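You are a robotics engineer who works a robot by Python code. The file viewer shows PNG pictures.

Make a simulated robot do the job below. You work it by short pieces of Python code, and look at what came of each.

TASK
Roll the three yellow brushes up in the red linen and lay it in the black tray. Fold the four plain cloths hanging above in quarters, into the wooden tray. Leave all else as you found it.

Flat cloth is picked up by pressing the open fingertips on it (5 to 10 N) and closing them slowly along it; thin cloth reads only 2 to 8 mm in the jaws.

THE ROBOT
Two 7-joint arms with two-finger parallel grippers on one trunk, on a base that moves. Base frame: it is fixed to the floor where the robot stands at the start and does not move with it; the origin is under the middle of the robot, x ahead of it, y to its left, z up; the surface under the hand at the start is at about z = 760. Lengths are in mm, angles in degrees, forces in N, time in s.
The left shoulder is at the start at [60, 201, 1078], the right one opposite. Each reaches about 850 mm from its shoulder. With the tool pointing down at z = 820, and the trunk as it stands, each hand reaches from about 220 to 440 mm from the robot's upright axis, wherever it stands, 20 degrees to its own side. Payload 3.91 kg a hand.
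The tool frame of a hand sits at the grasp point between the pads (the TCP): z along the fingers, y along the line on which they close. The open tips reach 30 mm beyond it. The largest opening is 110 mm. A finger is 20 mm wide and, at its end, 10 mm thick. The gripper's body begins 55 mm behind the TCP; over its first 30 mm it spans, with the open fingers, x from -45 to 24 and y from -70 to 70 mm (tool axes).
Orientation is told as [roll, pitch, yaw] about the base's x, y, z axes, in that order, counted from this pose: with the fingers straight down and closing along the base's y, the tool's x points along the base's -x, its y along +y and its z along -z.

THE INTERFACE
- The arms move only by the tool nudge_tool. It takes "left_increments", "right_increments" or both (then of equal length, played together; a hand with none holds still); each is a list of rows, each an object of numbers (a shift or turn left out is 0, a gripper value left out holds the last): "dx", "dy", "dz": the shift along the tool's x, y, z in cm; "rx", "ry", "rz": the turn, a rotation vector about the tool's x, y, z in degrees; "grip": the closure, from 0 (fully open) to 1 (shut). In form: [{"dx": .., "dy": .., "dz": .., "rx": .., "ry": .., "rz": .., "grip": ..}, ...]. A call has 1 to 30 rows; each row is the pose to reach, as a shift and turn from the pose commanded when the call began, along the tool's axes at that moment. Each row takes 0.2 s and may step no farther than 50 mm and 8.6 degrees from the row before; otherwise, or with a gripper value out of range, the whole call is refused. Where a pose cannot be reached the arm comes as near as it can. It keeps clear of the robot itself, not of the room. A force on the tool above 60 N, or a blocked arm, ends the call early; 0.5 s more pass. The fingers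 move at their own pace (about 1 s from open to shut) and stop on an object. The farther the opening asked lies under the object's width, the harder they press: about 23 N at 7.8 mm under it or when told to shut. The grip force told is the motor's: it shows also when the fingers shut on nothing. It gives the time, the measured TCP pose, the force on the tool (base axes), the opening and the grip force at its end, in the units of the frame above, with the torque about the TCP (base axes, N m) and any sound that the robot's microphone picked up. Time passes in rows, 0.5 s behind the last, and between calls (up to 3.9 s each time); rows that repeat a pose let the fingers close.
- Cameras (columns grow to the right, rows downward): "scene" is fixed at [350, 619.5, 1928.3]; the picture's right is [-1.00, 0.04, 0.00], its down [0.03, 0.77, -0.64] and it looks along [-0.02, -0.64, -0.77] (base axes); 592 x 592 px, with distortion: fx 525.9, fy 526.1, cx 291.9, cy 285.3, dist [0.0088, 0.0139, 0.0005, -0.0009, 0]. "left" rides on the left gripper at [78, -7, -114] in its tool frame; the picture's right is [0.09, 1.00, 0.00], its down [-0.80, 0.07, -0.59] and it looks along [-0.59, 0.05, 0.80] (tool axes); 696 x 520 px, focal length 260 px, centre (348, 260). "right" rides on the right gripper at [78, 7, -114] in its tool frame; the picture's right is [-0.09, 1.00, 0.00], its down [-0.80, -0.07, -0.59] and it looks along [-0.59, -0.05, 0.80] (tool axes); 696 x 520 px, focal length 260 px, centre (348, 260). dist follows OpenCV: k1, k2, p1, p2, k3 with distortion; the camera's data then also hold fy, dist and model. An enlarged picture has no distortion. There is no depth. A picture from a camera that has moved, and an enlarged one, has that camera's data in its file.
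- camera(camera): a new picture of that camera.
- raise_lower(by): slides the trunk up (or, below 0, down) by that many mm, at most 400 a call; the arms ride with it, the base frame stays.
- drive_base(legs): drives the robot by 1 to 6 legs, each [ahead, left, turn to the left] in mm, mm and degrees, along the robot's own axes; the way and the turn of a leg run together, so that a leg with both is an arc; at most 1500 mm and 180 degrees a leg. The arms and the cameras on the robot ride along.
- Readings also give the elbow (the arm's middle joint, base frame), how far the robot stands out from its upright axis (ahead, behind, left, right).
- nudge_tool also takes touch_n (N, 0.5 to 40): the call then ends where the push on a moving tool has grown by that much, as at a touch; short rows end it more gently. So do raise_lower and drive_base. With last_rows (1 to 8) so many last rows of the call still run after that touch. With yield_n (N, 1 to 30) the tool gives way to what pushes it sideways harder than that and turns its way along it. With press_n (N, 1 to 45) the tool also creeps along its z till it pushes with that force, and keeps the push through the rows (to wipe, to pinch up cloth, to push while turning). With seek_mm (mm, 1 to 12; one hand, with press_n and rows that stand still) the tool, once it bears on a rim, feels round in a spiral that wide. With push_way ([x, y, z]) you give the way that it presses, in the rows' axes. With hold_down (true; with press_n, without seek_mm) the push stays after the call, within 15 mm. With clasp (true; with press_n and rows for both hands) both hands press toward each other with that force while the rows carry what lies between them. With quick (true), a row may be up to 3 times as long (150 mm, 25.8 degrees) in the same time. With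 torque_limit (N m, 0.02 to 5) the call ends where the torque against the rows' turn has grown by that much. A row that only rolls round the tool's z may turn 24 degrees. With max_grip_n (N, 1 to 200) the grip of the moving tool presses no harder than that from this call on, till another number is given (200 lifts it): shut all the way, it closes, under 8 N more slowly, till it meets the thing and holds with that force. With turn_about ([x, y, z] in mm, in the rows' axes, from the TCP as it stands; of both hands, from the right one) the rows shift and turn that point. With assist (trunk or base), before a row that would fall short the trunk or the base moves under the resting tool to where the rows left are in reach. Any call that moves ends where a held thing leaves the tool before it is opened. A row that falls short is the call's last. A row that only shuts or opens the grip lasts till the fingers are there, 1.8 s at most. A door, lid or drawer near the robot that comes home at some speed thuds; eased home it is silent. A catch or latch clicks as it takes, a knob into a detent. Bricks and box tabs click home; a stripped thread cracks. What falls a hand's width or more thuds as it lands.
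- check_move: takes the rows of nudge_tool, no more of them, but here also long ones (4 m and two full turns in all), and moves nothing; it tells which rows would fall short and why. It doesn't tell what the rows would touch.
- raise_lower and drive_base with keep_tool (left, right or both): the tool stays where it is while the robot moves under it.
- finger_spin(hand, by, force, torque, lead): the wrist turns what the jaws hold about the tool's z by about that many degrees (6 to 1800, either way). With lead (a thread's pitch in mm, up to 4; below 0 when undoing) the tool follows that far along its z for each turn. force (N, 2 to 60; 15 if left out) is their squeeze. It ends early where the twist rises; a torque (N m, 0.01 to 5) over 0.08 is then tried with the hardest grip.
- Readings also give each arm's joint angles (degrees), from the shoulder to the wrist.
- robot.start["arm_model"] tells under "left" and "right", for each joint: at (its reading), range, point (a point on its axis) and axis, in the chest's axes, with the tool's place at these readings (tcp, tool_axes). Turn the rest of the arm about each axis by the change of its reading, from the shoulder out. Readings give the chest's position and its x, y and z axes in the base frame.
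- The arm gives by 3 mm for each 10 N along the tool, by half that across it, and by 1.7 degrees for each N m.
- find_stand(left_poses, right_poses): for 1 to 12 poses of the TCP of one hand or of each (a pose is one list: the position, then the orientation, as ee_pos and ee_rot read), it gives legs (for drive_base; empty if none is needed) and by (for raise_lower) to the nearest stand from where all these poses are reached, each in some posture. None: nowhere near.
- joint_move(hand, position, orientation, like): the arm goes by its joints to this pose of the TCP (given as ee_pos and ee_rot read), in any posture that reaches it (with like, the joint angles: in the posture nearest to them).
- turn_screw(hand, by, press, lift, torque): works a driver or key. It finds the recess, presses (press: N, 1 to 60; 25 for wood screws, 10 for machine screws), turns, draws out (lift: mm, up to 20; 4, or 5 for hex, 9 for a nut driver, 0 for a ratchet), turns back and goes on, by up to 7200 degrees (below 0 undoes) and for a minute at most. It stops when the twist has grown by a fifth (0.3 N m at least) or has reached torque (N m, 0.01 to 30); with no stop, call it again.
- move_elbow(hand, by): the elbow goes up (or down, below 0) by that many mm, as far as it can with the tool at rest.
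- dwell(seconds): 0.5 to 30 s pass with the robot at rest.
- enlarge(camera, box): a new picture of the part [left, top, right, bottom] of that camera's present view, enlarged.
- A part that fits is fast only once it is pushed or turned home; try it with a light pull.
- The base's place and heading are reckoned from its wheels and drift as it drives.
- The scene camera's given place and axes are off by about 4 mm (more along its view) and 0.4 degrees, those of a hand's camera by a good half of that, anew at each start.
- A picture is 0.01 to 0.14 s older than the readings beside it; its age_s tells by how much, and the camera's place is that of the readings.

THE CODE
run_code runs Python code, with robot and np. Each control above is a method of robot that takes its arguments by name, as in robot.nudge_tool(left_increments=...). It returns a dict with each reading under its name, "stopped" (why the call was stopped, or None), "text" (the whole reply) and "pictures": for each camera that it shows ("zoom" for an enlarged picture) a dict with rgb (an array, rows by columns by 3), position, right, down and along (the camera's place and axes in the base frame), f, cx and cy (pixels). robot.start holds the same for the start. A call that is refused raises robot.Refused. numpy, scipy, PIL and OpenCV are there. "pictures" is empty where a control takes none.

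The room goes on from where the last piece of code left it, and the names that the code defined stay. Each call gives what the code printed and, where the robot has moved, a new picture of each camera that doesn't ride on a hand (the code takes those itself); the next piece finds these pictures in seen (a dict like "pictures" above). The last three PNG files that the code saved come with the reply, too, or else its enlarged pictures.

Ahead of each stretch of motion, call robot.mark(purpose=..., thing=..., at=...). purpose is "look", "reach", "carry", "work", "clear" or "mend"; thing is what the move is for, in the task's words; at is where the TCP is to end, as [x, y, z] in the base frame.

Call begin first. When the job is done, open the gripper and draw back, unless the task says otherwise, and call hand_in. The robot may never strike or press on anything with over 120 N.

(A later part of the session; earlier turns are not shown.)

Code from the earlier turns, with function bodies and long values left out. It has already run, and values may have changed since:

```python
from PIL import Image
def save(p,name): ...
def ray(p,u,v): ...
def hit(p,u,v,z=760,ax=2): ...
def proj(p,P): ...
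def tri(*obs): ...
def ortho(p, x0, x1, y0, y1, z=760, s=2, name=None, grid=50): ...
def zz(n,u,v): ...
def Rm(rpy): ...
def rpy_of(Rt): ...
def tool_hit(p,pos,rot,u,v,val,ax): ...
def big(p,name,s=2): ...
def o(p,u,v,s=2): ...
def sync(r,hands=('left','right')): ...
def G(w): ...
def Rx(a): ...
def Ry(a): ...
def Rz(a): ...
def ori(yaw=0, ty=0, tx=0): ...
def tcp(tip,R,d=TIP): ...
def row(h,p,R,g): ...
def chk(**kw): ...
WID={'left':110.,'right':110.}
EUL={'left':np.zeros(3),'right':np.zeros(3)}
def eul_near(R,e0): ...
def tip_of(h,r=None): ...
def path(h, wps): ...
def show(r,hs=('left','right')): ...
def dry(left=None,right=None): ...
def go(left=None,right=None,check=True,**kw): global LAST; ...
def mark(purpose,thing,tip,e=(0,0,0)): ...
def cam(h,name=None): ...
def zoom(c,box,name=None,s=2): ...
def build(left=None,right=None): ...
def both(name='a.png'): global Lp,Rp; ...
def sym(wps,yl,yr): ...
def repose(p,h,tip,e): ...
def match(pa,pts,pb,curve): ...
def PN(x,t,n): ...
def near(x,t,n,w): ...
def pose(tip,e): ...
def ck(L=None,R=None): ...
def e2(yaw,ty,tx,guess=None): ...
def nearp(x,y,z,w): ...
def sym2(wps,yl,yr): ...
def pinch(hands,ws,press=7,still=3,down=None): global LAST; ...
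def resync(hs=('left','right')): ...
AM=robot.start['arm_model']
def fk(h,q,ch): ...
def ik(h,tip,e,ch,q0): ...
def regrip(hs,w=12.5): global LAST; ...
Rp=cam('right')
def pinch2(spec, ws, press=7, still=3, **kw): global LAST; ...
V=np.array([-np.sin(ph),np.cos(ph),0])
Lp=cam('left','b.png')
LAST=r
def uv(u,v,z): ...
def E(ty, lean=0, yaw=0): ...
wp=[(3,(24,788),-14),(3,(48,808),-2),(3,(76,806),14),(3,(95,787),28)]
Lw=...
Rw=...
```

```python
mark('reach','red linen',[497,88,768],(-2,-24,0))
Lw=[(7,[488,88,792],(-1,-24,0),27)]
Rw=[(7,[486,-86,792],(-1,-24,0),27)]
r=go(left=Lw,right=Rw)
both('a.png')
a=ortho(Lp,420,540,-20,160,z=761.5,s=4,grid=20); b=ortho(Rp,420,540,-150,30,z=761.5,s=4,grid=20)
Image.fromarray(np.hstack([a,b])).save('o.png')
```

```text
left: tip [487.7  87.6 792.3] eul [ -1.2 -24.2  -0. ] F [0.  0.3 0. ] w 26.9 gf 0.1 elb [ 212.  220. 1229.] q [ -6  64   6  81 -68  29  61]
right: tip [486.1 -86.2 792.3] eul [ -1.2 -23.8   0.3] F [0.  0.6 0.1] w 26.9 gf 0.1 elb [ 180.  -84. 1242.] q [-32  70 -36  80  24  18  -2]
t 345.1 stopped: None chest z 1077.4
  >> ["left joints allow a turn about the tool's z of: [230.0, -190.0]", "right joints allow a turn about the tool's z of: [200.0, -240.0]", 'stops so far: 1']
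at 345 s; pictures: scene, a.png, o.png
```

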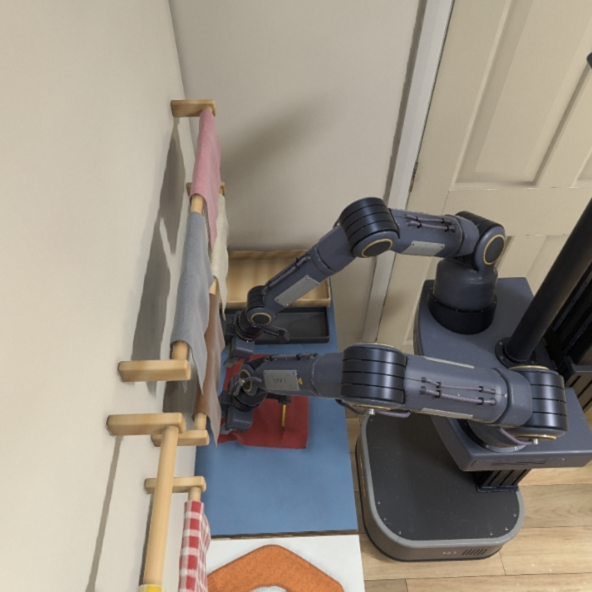

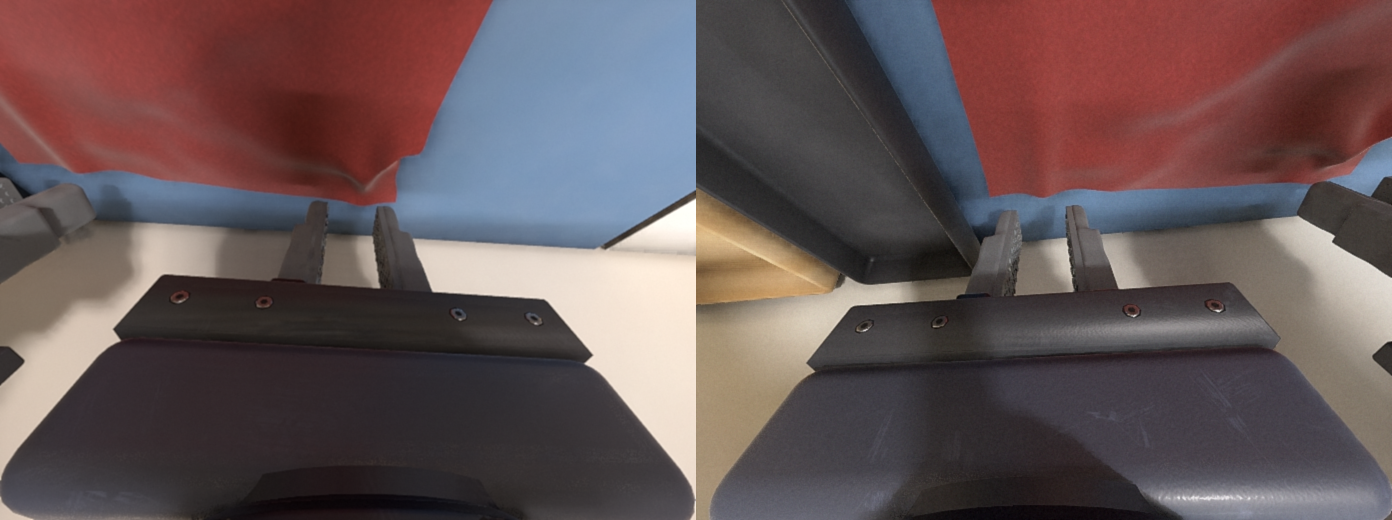

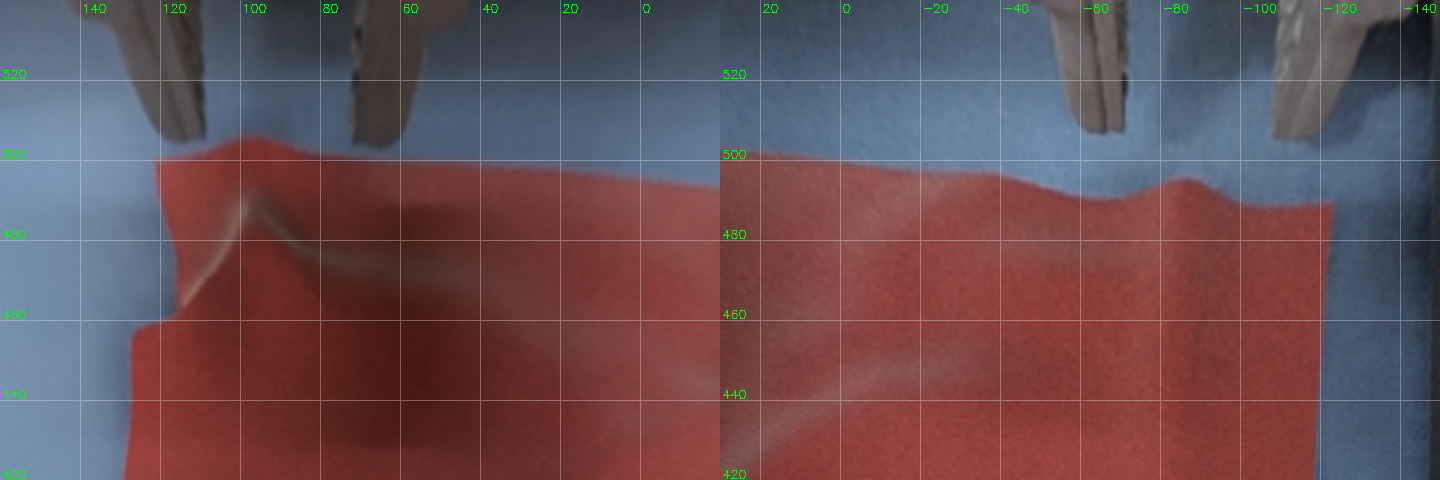

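```python
mark('reach','red linen',[497,94,767],(-3,-24,0))
r=go(left=[(3,[497,94,768],(-3,-24,0),None)],right=[(3,[486,-85,768],(-3,-24,0),None)])
r=pinch2({'left':-V,'right':V},[22,18,14,10,6,0,0,0],press=7,still=3)
both('a.png')
```

```text
left: tip [496.7  94.2 768.5] eul [ -3.  -24.2   0.4] F [ 0.1 -0.1  0.2] w 26.9 gf 0.1 elb [ 222.  219. 1209.] q [ -5  67   5  77 -68  28  59]
right: tip [486.1 -84.7 767.5] eul [ -2.9 -23.7   0.1] F [0.2 0.4 0.1] w 26.9 gf 0.1 elb [ 189.  -81. 1224.] q [-31  74 -35  79  25  16   0]
t 346.2 stopped: None chest z 1077.4
  >> ["left joints allow a turn about the tool's z of: [230.0, -200.0]", "right joints allow a turn about the tool's z of: [200.0, -240.0]", 'stops so far: 1']
left: tip [498.9  81.7 765.5] eul [ -3.  -24.3   0.2] F [-0.1  1.9  7.9] w 3.4 gf 3.4 elb [ 224.  209. 1204.] q [ -6  69   5  76 -68  28  59]
right: tip [490.4 -73.3 765.8] eul [ -3.  -24.    0.1] F [-0.3 -0.9  8.1] w 2.4 gf 21.7 elb [ 188.  -71. 1217.] q [-32  75 -36  77  25  17   1]
t 348.6 stopped: None chest z 1077.5
  >> ['left_mean force: [-0.03, 1.93, 7.78]', 'right_mean force: [-0.32, -1.02, 7.74]', "left joints allow a turn about the tool's z of: [230.0, -190.0]", "right joints allow a turn about the tool's z of: [200.0, -240.0]", 'stops so far: 1']
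at 349 s; pictures: scene, a.png
```

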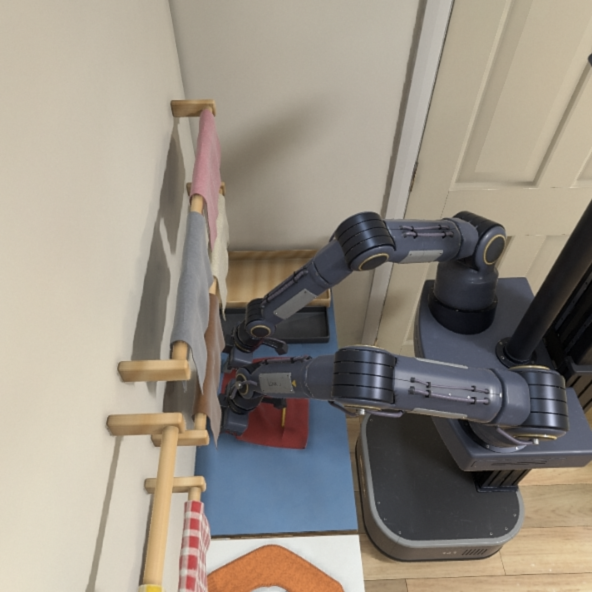

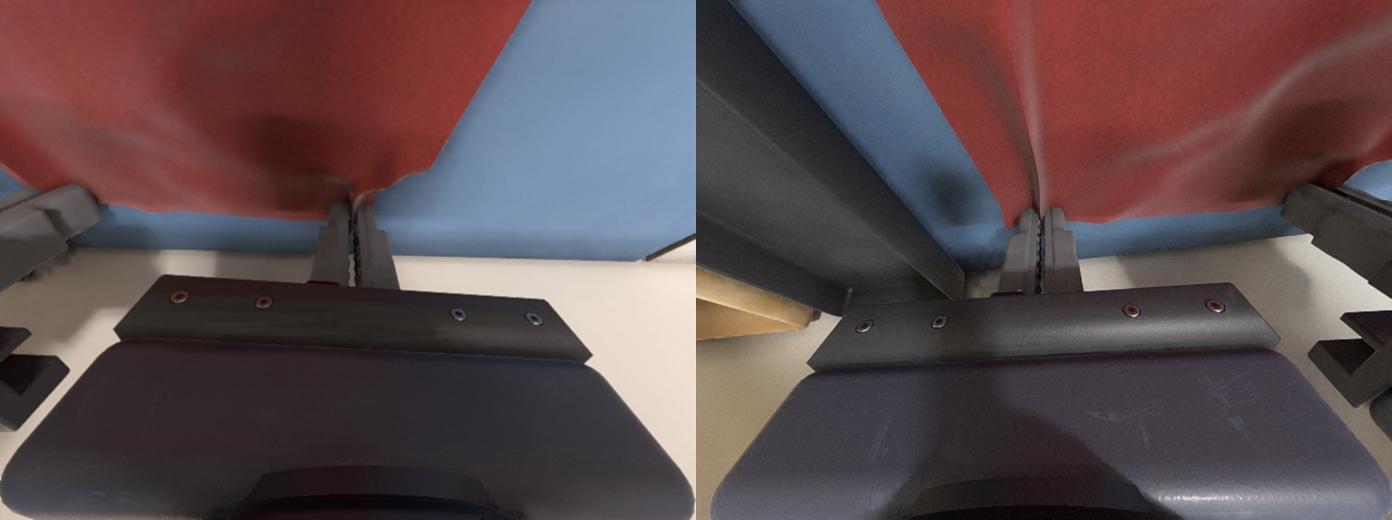

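```python
mark('work','red linen',uv(16,80,773),E(-32))
wp=[(4,(245,825),-26),(5,(170,872),-28),(5,(95,862),-30),(4,(45,812),-32),(3,(17,774),-32)]
Lw=[(n,uv(p[0],81,p[1]),E(t,-3),None) for n,p,t in wp]
Rw=[(n,uv(p[0],-76,p[1]),E(t,3),None) for n,p,t in wp]
if dry(left=Lw,right=Rw): r=go(left=Lw,right=Rw); resync()
both('a.png')
Z=zoom('scene',[240,340,360,460],'z.png')
```

```text
check: every row is in reach
left: tip [245.7 107.2 773.5] eul [ -8.3 -31.   -7. ] F [ 0.4 -0.3  0.3] w 3.1 gf 2.6 elb [ 198.  279. 1238.] q [   4   58   12  136 -153   50  143]
right: tip [231.  -49.3 773.1] eul [ -4.4 -32.1   0.3] F [0.1 0.5 0.5] w 2.4 gf 21.2 elb [ 103.  -15. 1283.] q [-52  68 -22 131  29 -33  17]
t 354.0 stopped: None chest z 1078.2
  >> ["left joints allow a turn about the tool's z of: [340.0, -110.0]", "right joints allow a turn about the tool's z of: [260.0, -150.0]", 'stops so far: 1']
at 354 s; pictures: scene, a.png, z.png
```

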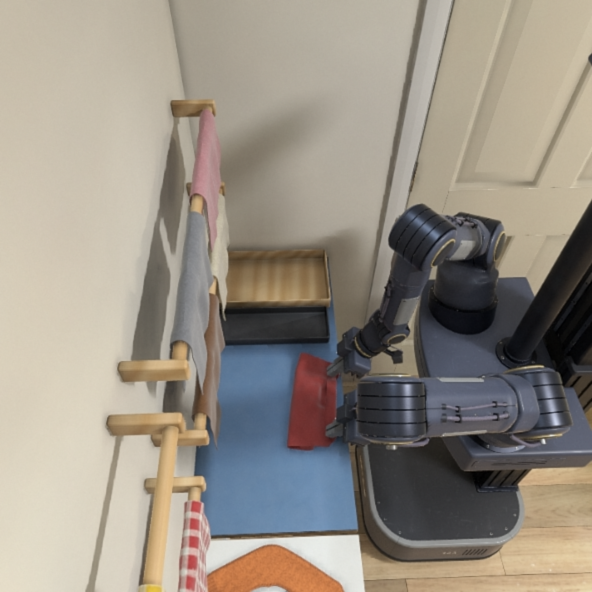

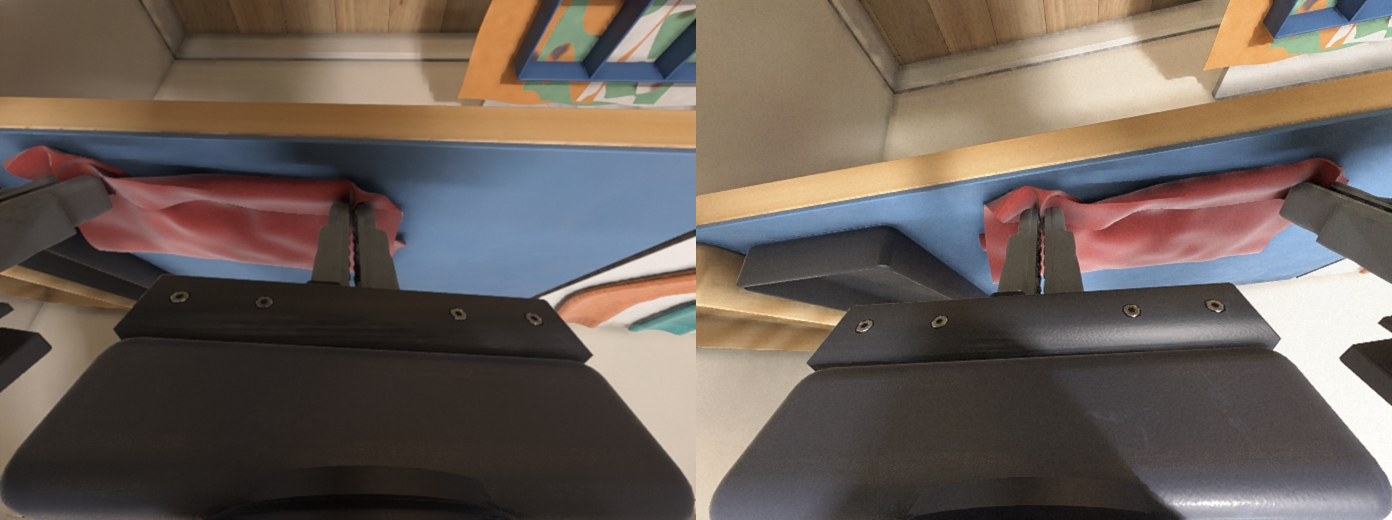

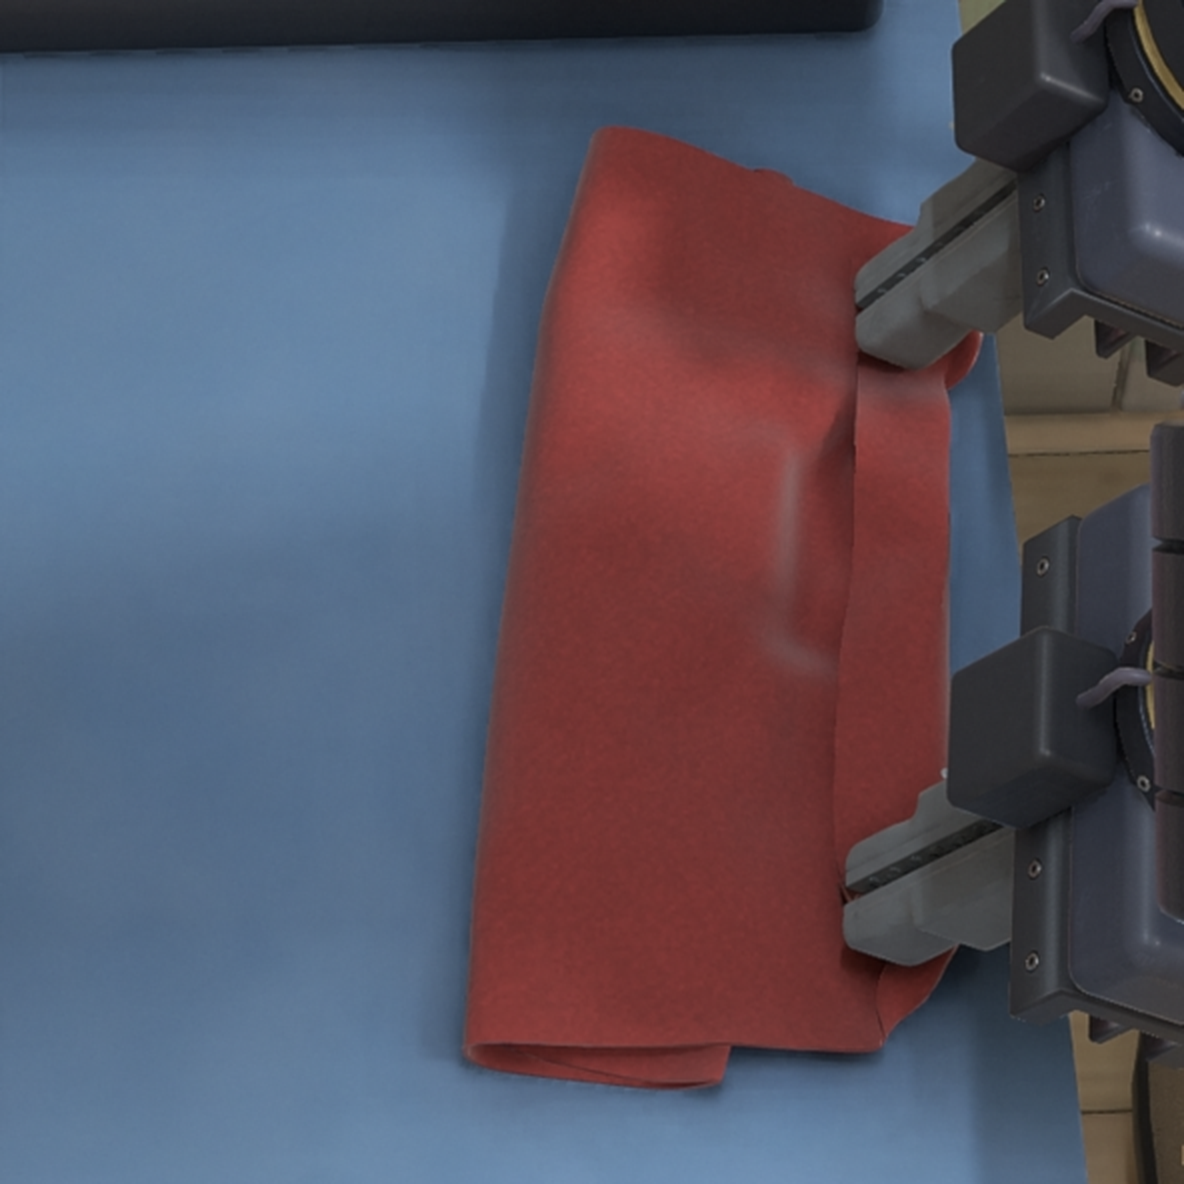

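```python
S=cam('scene','s.png')
both('a.png')
Z=zoom('scene',[240,340,360,460],'z.png')
```

```text
at 354 s; pictures: s.png, a.png, z.png
```

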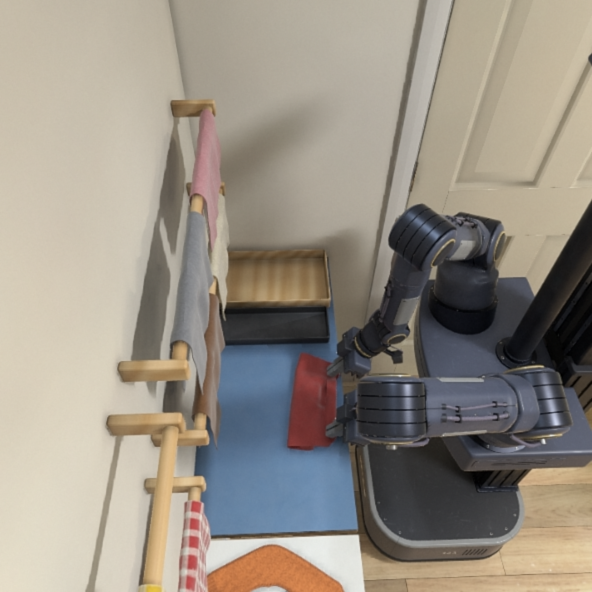

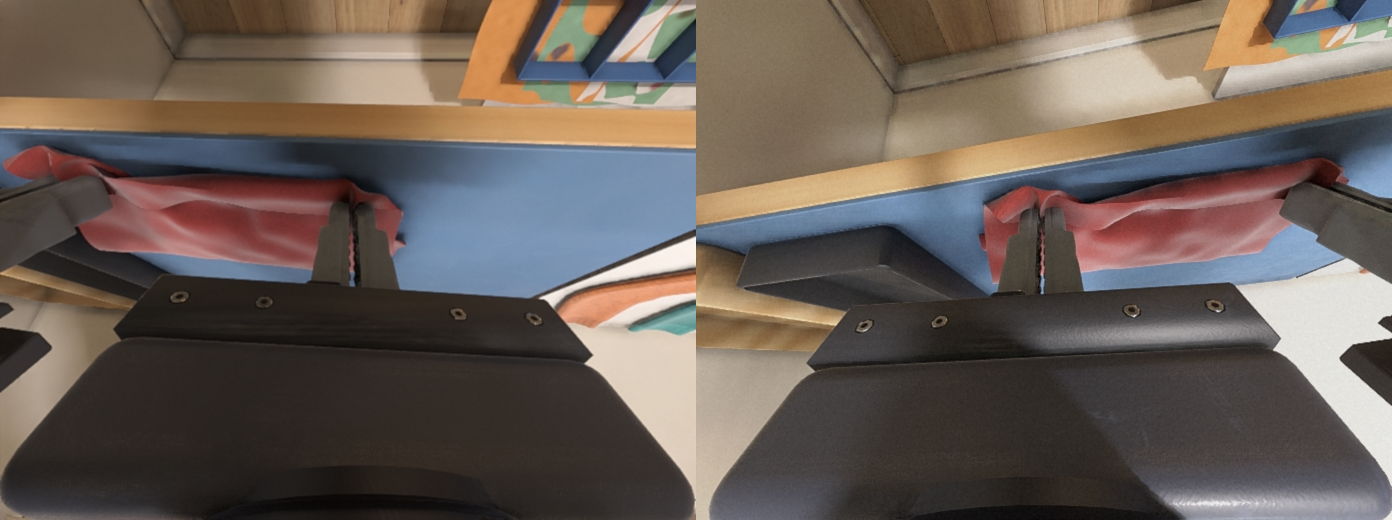

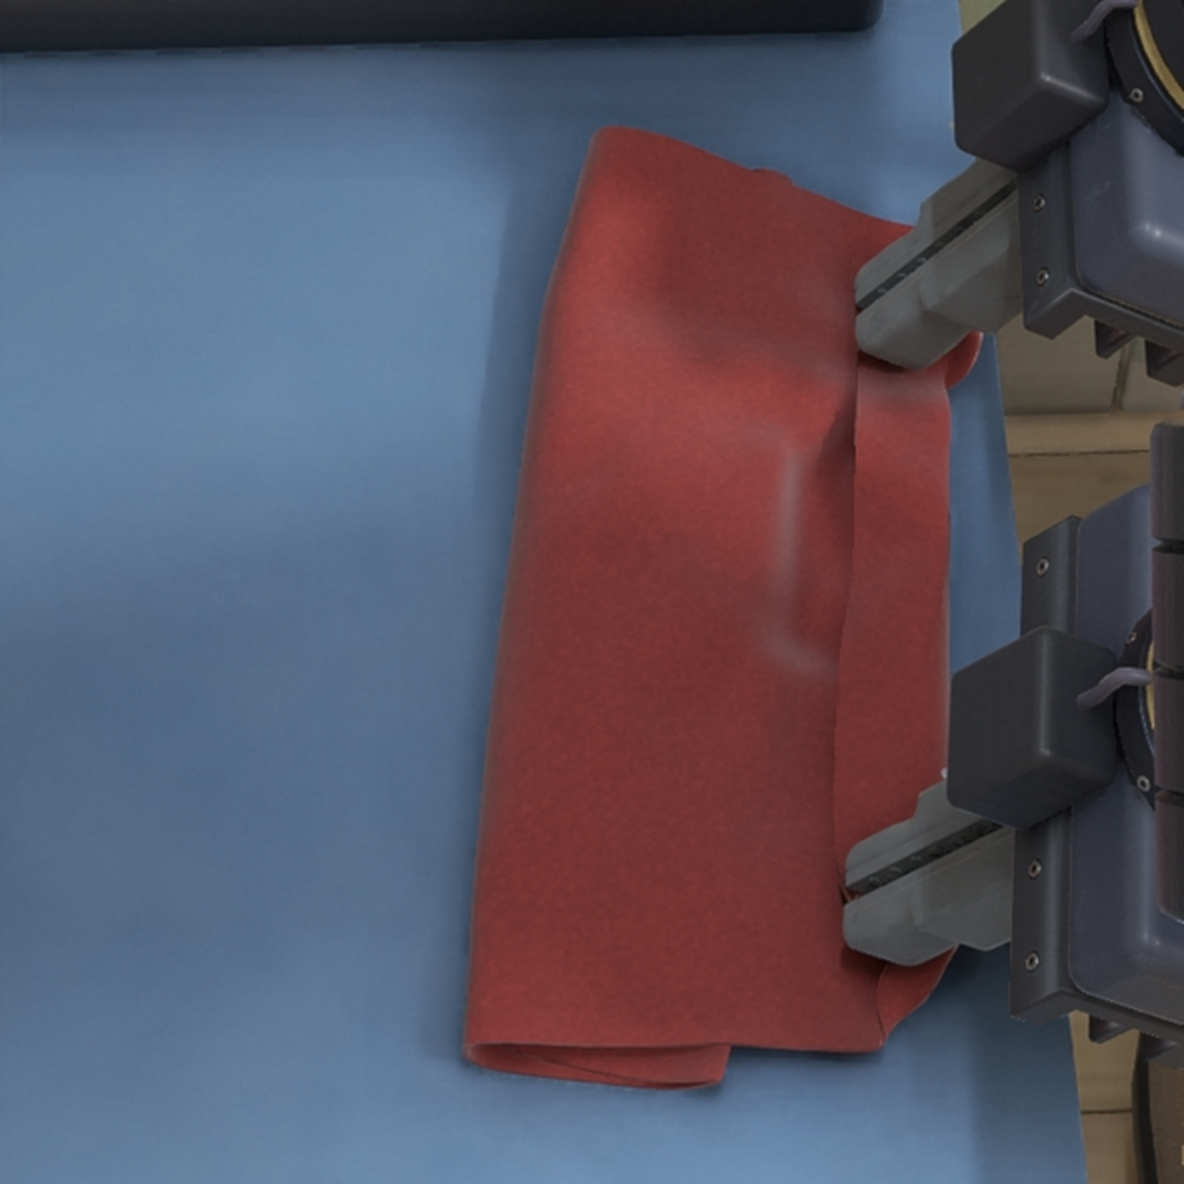

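```python
for n,(u,v,z) in dict(farR=(598,130,770),foldR=(792,182,765),farL=(467,1050,768),foldL=(724,1078,765),tailL=(882,1048,765),tailR=(905,228,765),ridge1=(790,450,775),ridge2=(780,640,775),bulge=(640,330,778),mid=(500,640,768)).items():
    print(n,hit(*o(Z,u,v),z))
ortho(Z,200,400,-160,180,z=768,s=3,name='o.png',grid=25)
print(LAST['left_joint angles'],LAST['right_joint angles'],LAST['chest position'],AM['left']['range'],AM['right']['range'])
```

```text
farR [ 300.  -113.8  770. ]
foldR [249.9 -99.2 765. ]
farL [342.2 134.  768. ]
foldL [283.  141.7 765. ]
tailL [245.8 135.8 765. ]
tailR [221.5 -84.2 765. ]
ridge1 [256.8 -15.2 775. ]
ridge2 [263.   36.5 775. ]
bulge [292.6 -49.  778. ]
mid [330.9  30.4 768. ]
[4.0, 58.3, 11.5, 135.7, -152.6, 49.9, 142.8] [-52.1, 67.9, -21.9, 131.4, 29.0, -32.6, 17.4] [-147.6, -0.7, 1078.2] [[-129.0, 129.0], [-84.0, 118.0], [-147.0, 147.0], [2.0, 152.0], [-164.0, 164.0], [-115.0, 115.0], [-172.0, 172.0]] [[-129.0, 129.0], [-84.0, 118.0], [-147.0, 147.0], [2.0, 152.0], [-164.0, 164.0], [-115.0, 115.0], [-172.0, 172.0]]
at 354 s; pictures: o.png
```

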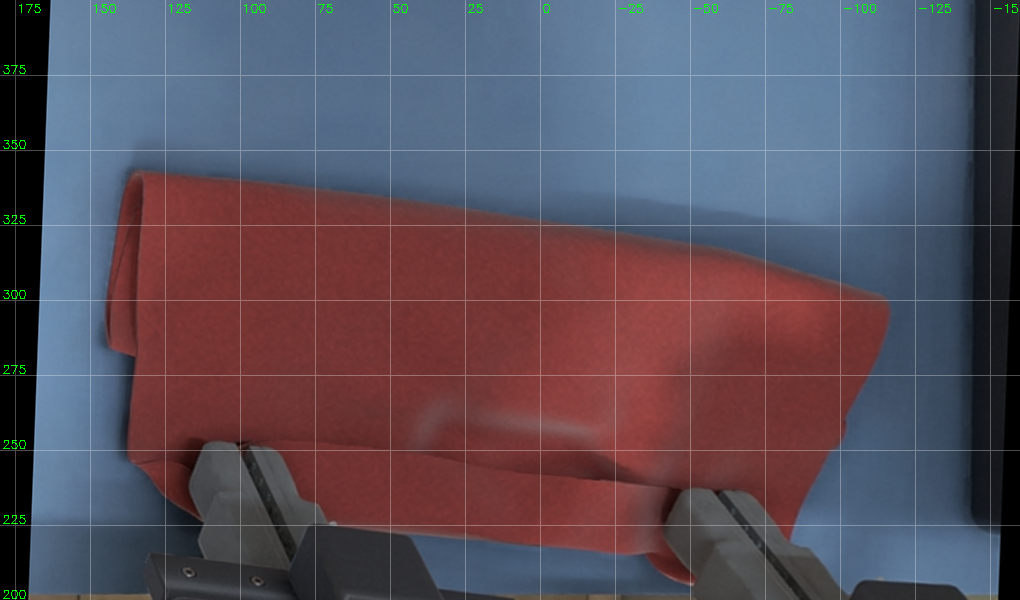

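```python
ch=np.array(LAST['chest position'])
qL=np.array(LAST['left_joint angles']);qR=np.array(LAST['right_joint angles'])
def seq(h,q,L):
    for tip,e in L:
        q,err,pts=ik(h,tip,e,ch,q); print(h,np.array(tip),e,'err',round(err,1),'q',q.round().astype(int),'elb',pts[3].round(),'wr',pts[5].round())
seq('left',qL,[((300,122,800),(40,-15,0)),((311,125,762),(82,0,0)),((311,115,880),(82,0,0)),((385,10,900),(55,-10,-5)),((440,-110,900),(25,-20,-15)),((470,-260,870),(0,-30,-25)),((473,-203,772),(0,-25,-20))])
seq('right',qR,[((265,-80,800),(40,-15,0)),((279,-92,762),(82,0,0)),((279,-82,880),(82,0,0)),((270,-150,900),(55,-5,0)),((265,-200,900),(25,-10,0)),((265,-260,870),(0,-20,0)),((255,-203,772),(0,-20,0))])
```

```text
left [300 122 800] (40, -15, 0) err 0.0 q [ 15  53  29 117 -95  43 128] elb [ 172.  333. 1246.] wr [ 239.  122. 1027.]
left [311 125 762] (82, 0, 0) err 0.0 q [ 17  62  31 101 -72  50 144] elb [ 197.  336. 1196.] wr [311. 125. 997.]
left [311 115 880] (82, 0, 0) err 0.0 q [ 16  49  41 102 -59  62 138] elb [ 157.  344. 1260.] wr [ 311.  115. 1115.]
left [385  10 900] (55, -10, -5) err 0.0 q [  5  59  44  88 -67  61 119] elb [ 198.  285. 1235.] wr [ 344.   30. 1131.]
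left [ 440 -110  900] (25, -20, -15) err 0.0 q [ -5  69  44  75 -77  53  98] elb [ 226.  215. 1200.] wr [ 360.  -53. 1113.]
left [ 470 -260  870] (0, -30, -25) err 0.0 q [-21  86  40  54 -88  42  87] elb [ 225.   96. 1145.] wr [ 352. -174. 1054.]
left [ 473 -203  772] (0, -25, -20) err 0.0 q [-14  91  38  54 -88  39  80] elb [ 239.  121. 1098.] wr [ 374. -130.  972.]
right [265 -80 800] (40, -15, 0) err 0.0 q [-44  56 -30 121  -2   3 -14] elb [ 111.  -86. 1325.] wr [ 204.  -80. 1027.]
right [279 -92 762] (82, 0, 0) err 0.0 q [-24  59 -15 106 -17  23 -51] elb [ 174. -155. 1284.] wr [279. -92. 997.]
right [279 -82 880] (82, 0, 0) err 0.0 q [-29  42 -14 107 -15  40 -51] elb [ 106. -185. 1354.] wr [ 279.  -82. 1115.]
right [ 270 -150  900] (55, -5, 0) err 0.0 q [-32  33 -25 116 -13  34 -35] elb [  65. -210. 1379.] wr [ 250. -150. 1134.]
right [ 265 -200  900] (25, -10, 0) err 0.0 q [-34  29 -37 122  -7  25 -18] elb [  47. -216. 1388.] wr [ 224. -200. 1131.]
right [ 265 -260  870] (0, -20, 0) err 0.0 q [-19  28 -35 129   0   4 -12] elb [  60. -256. 1377.] wr [ 185. -260. 1091.]
right [ 255 -203  772] (0, -20, 0) err 0.0 q [-15  50 -24 130   4 -18  -5] elb [ 162. -212. 1305.] wr [ 175. -203.  993.]
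at 354 s; pictures: none, as the robot has not moved
```

```python
mark('clear','red linen',(311,124,795),(82,0,0))
eL=tuple(EUL['left']);eR=tuple(EUL['right'])
r=go(left=[(2,(236,109,780),eL,0),(4,(224,118,783),eL,26),(3,(222,120,815),(0,-28,-5),28),(16,(310,124,800),(82,0,0),28)],
     right=[(2,(221,-49,780),eR,0),(4,(209,-56,783),eR,26),(3,(208,-58,815),(2,-28,0),28),(16,(279,-91,800),(82,0,0),28)])
both('a.png'); Z=zoom('scene',[240,340,360,460],'z.png')
```

```text
left: tip [309.8 123.9 800.5] eul [81.9 -0.3 -0. ] F [-0.1 -0.2  0. ] w 28.9 gf 0.0 elb [ 178.  303. 1257.] q [  8  53  21 103 -58  45 137]
right: tip [277.9 -91.4 800.5] eul [82.1  0.2  0.1] F [-0.1  0.2  0. ] w 29.2 gf 0.1 elb [ 151. -168. 1312.] q [-25  52 -14 108 -17  28 -51]
t 359.6 stopped: None chest z 1077.6
  >> ["left joints allow a turn about the tool's z of: [320.0, -130.0]", "right joints allow a turn about the tool's z of: [290.0, -160.0]", 'stops so far: 1']
at 360 s; pictures: scene, a.png, z.png
```

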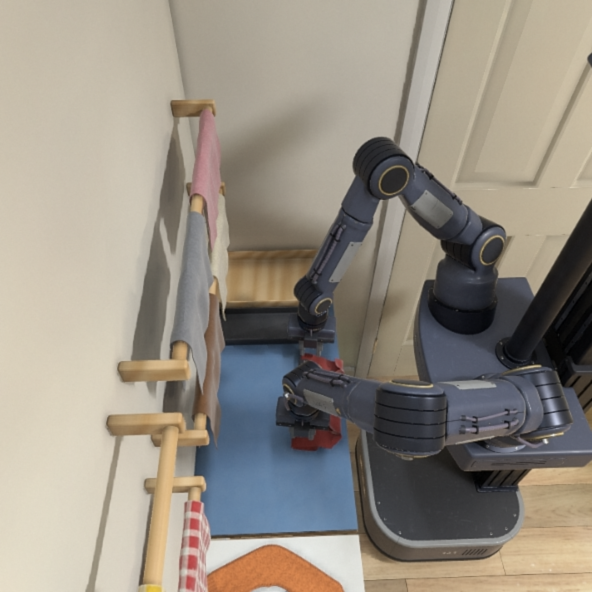

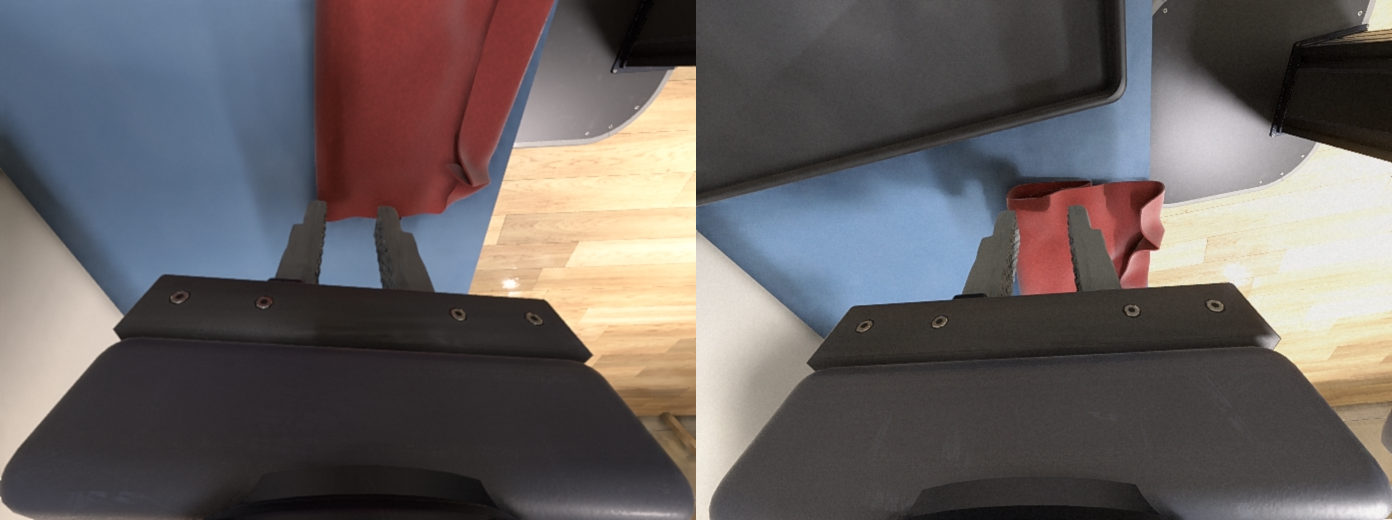

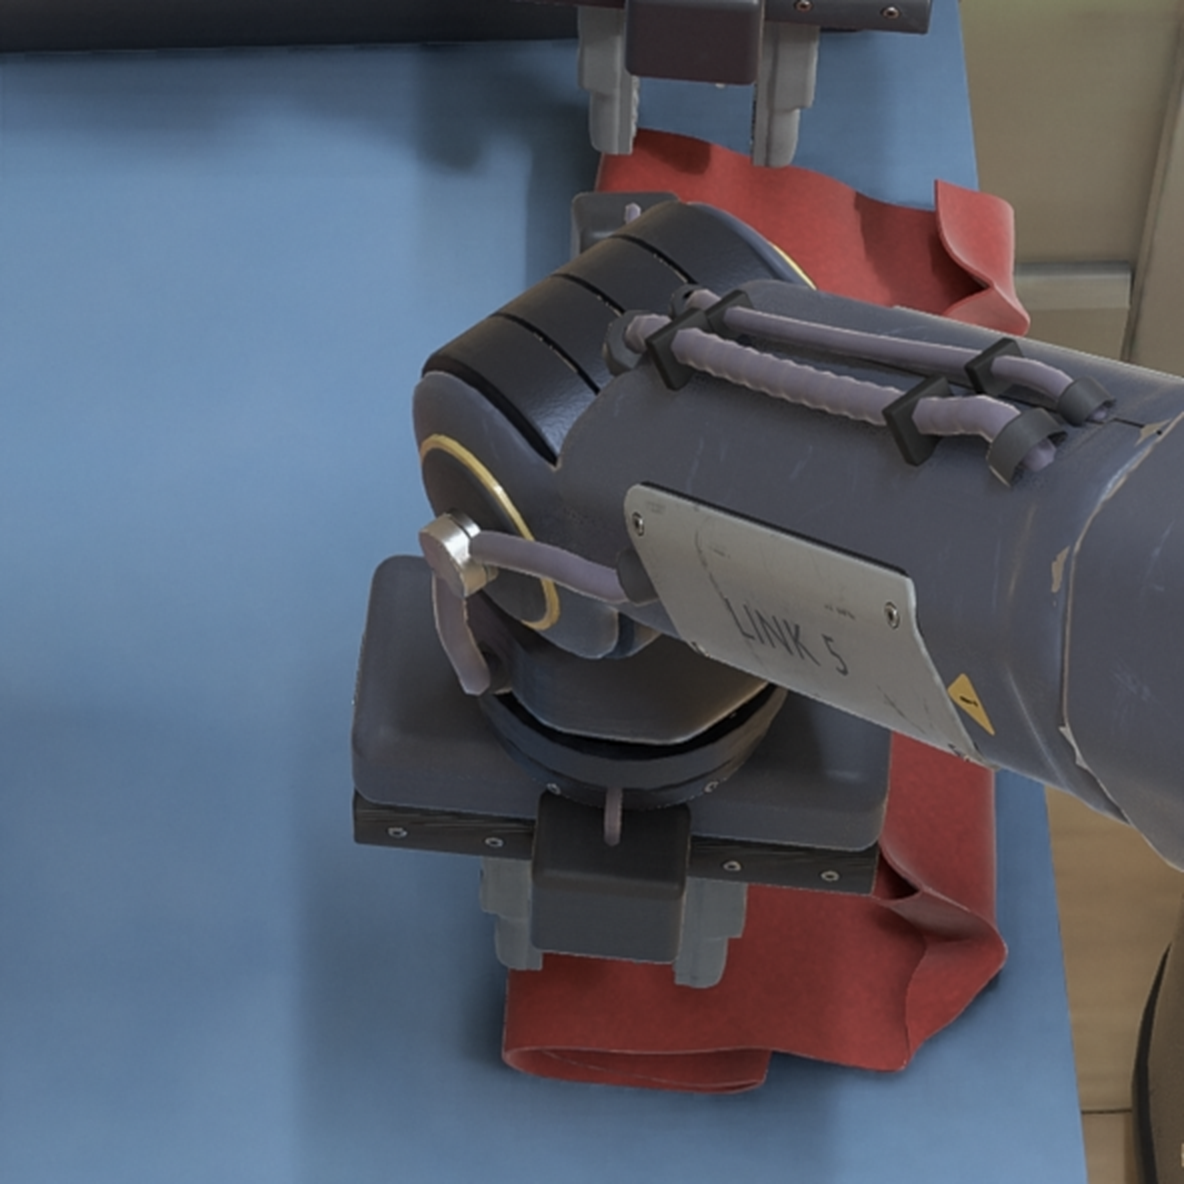

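```python
ZR=zoom('right',[290,140,490,290],'zr.png')
ZL=zoom('left',[290,90,510,255],'zl.png')
a=ortho(Rp,180,360,-150,-20,z=766,s=4,grid=10);b=ortho(Lp,180,360,30,160,z=766,s=4,grid=10)
Image.fromarray(np.hstack([b,a])).save('o.png')
for n,(u,v,z) in dict(farL=(503,1055,766),foldL=(764,1082,764),midL=(640,1088,762),tailL=(905,1068,765),farR=(625,130,768)).items():
    print(n,hit(*o(Z,u,v),z))
```

```text
farL [333.9 134.7 766. ]
foldL [273.7 142.5 764. ]
midL [302.4 142.1 762. ]
tailL [240.9 140.8 765. ]
farR [ 292.8 -114.8  768. ]
at 360 s; pictures: zr.png, zl.png, o.png
```

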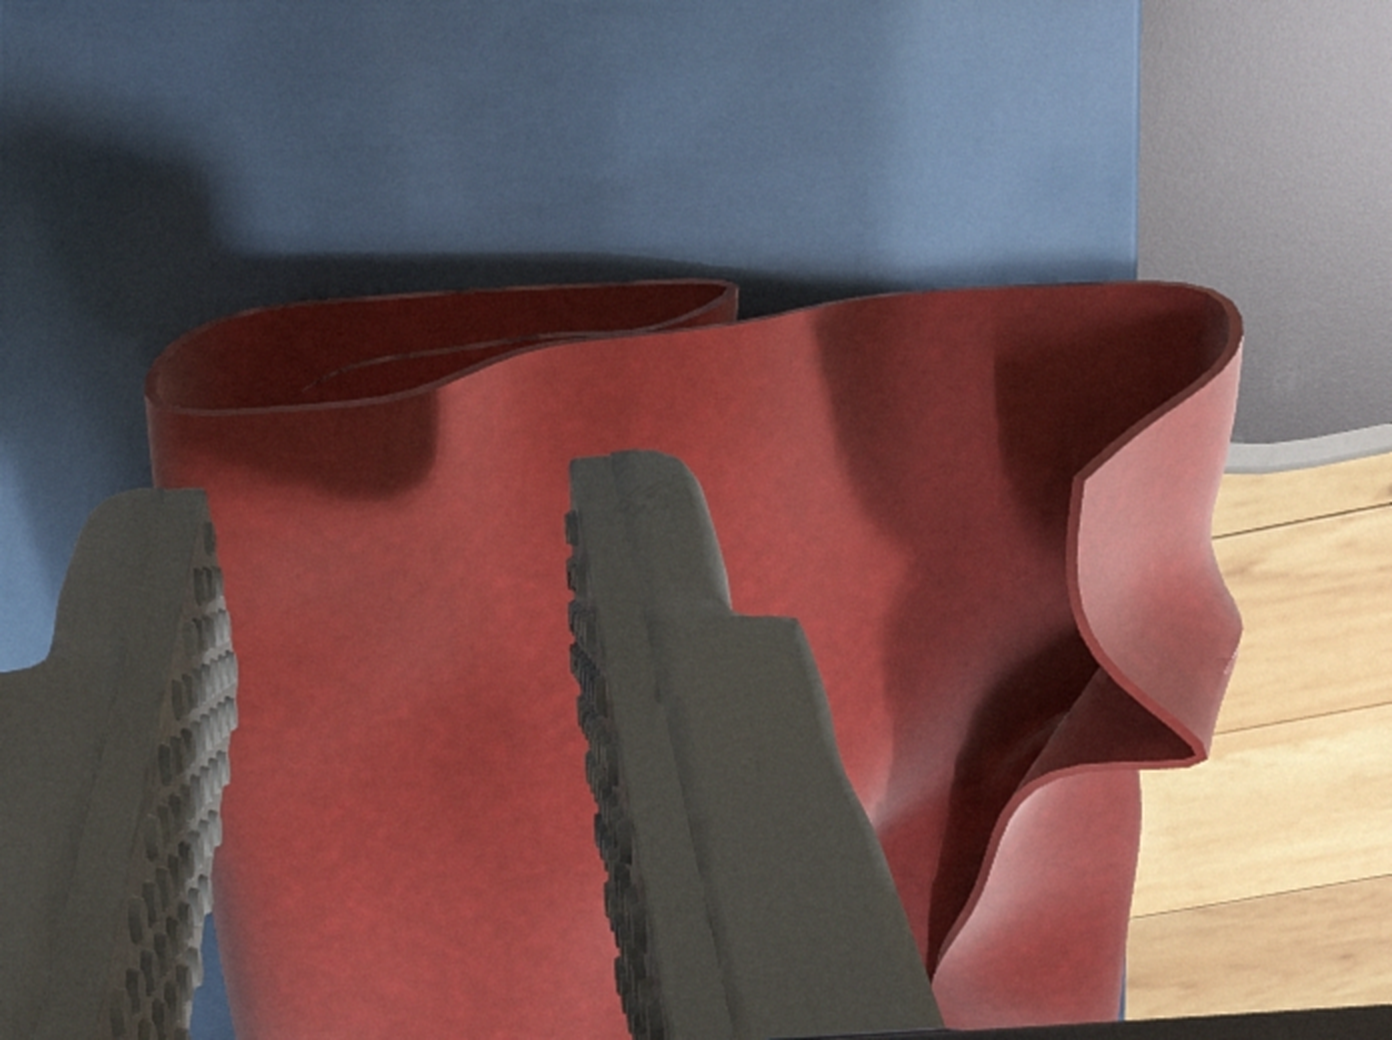

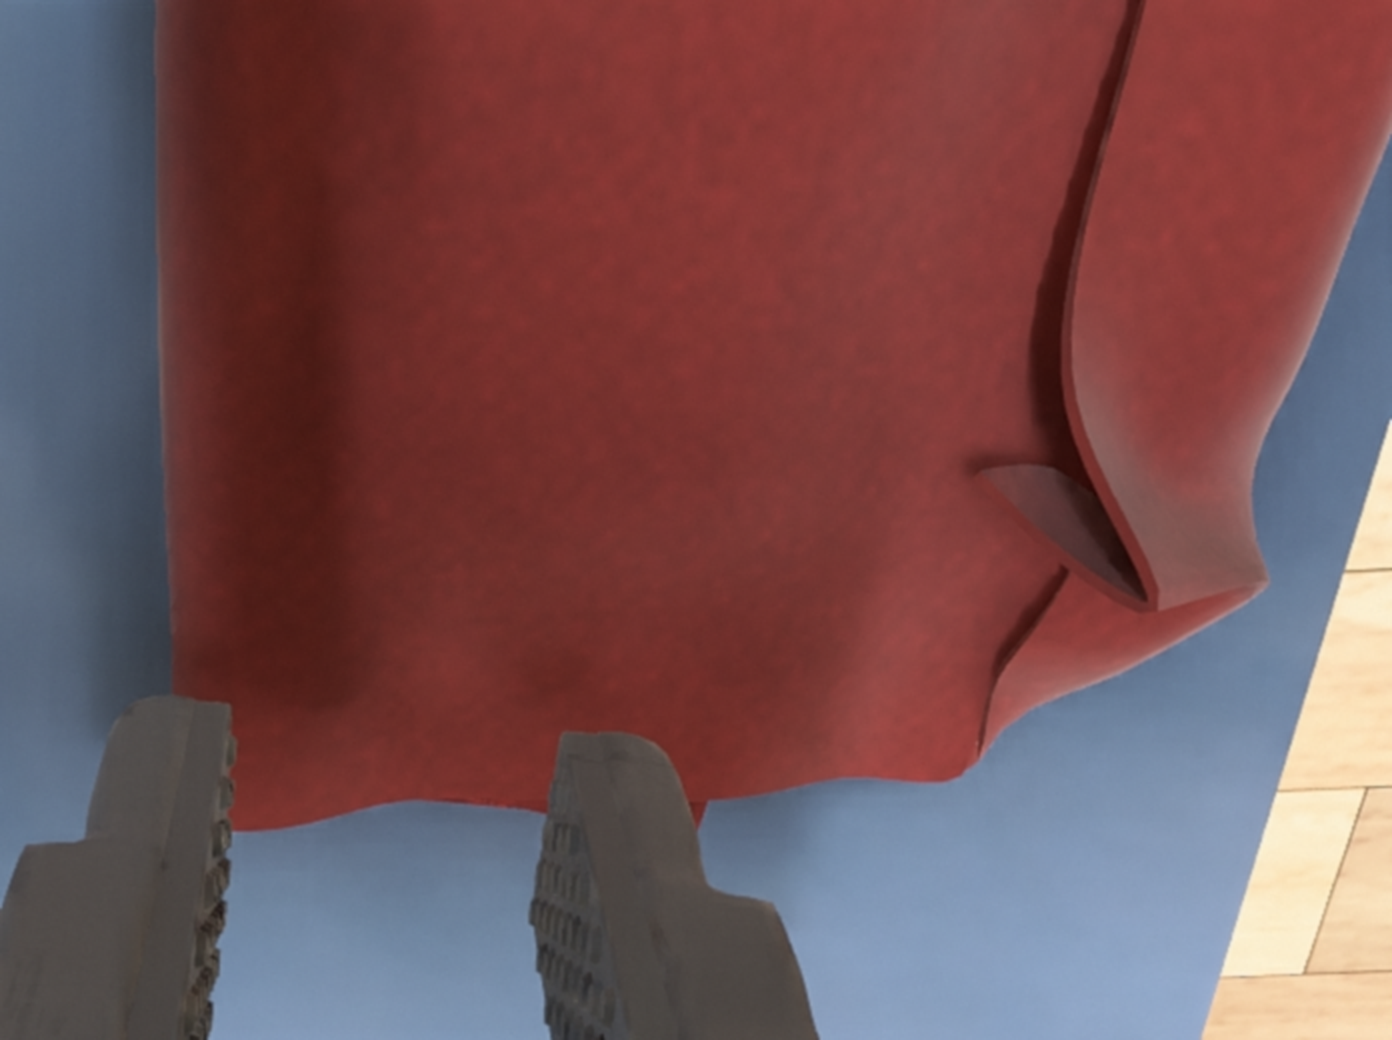

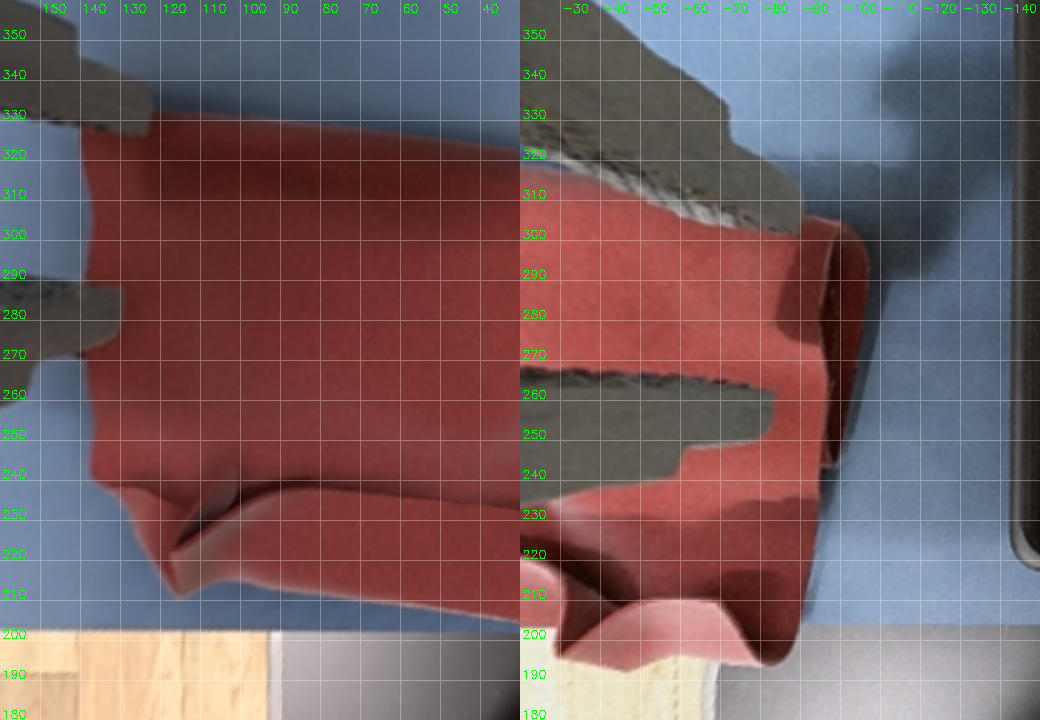

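```python
mark('reach','red linen',(301,125,763),(82,0,0))
r=go(left=[(5,(301.5,125,765),(83,0,0),32)],right=[(5,(274,-88,766),(80,0,0),32)])
r=pinch(('left','right'),[28,24,20,16,12,8,0,0,0],press=7,still=3)
both('a.png'); Z=zoom('scene',[240,340,360,460],'z.png')
```

```text
left: tip [300.9 124.6 765.8] eul [82.9 -0.2 -0. ] F [-0.1 -0.3  0.4] w 32.0 gf 0.1 elb [ 191.  294. 1242.] q [  7  57  17 104 -61  40 141]
right: tip [273.1 -88.9 766.8] eul [80.  -0.1 -0. ] F [0.  0.2 0.5] w 32.0 gf 0.1 elb [ 167. -152. 1291.] q [-25  57 -16 107 -16  22 -48]
t 361.1 stopped: None chest z 1077.6
  >> ["left joints allow a turn about the tool's z of: [320.0, -130.0]", "right joints allow a turn about the tool's z of: [290.0, -160.0]", 'stops so far: 1']
left: tip [301.4 123.8 763.9] eul [82.9 -0.6 -0.2] F [ 0.7 -1.   6.9] w 7.5 gf 2.8 elb [ 192.  292. 1241.] q [  6  57  16 104 -62  39 141]
right: tip [274.  -87.6 764.1] eul [80.1 -0.2  0.5] F [0.9 2.  6.8] w 3.7 gf 22.8 elb [ 170. -153. 1288.] q [-25  58 -15 107 -17  22 -49]
t 369.0 stopped: None chest z 1077.6
  >> ['left_mean force: [0.59, -0.73, 6.7]', 'right_mean force: [0.49, 1.5, 6.54]', "left joints allow a turn about the tool's z of: [320.0, -130.0]", "right joints allow a turn about the tool's z of: [290.0, -160.0]", 'stops so far: 1']
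at 369 s; pictures: scene, a.png, z.png
```

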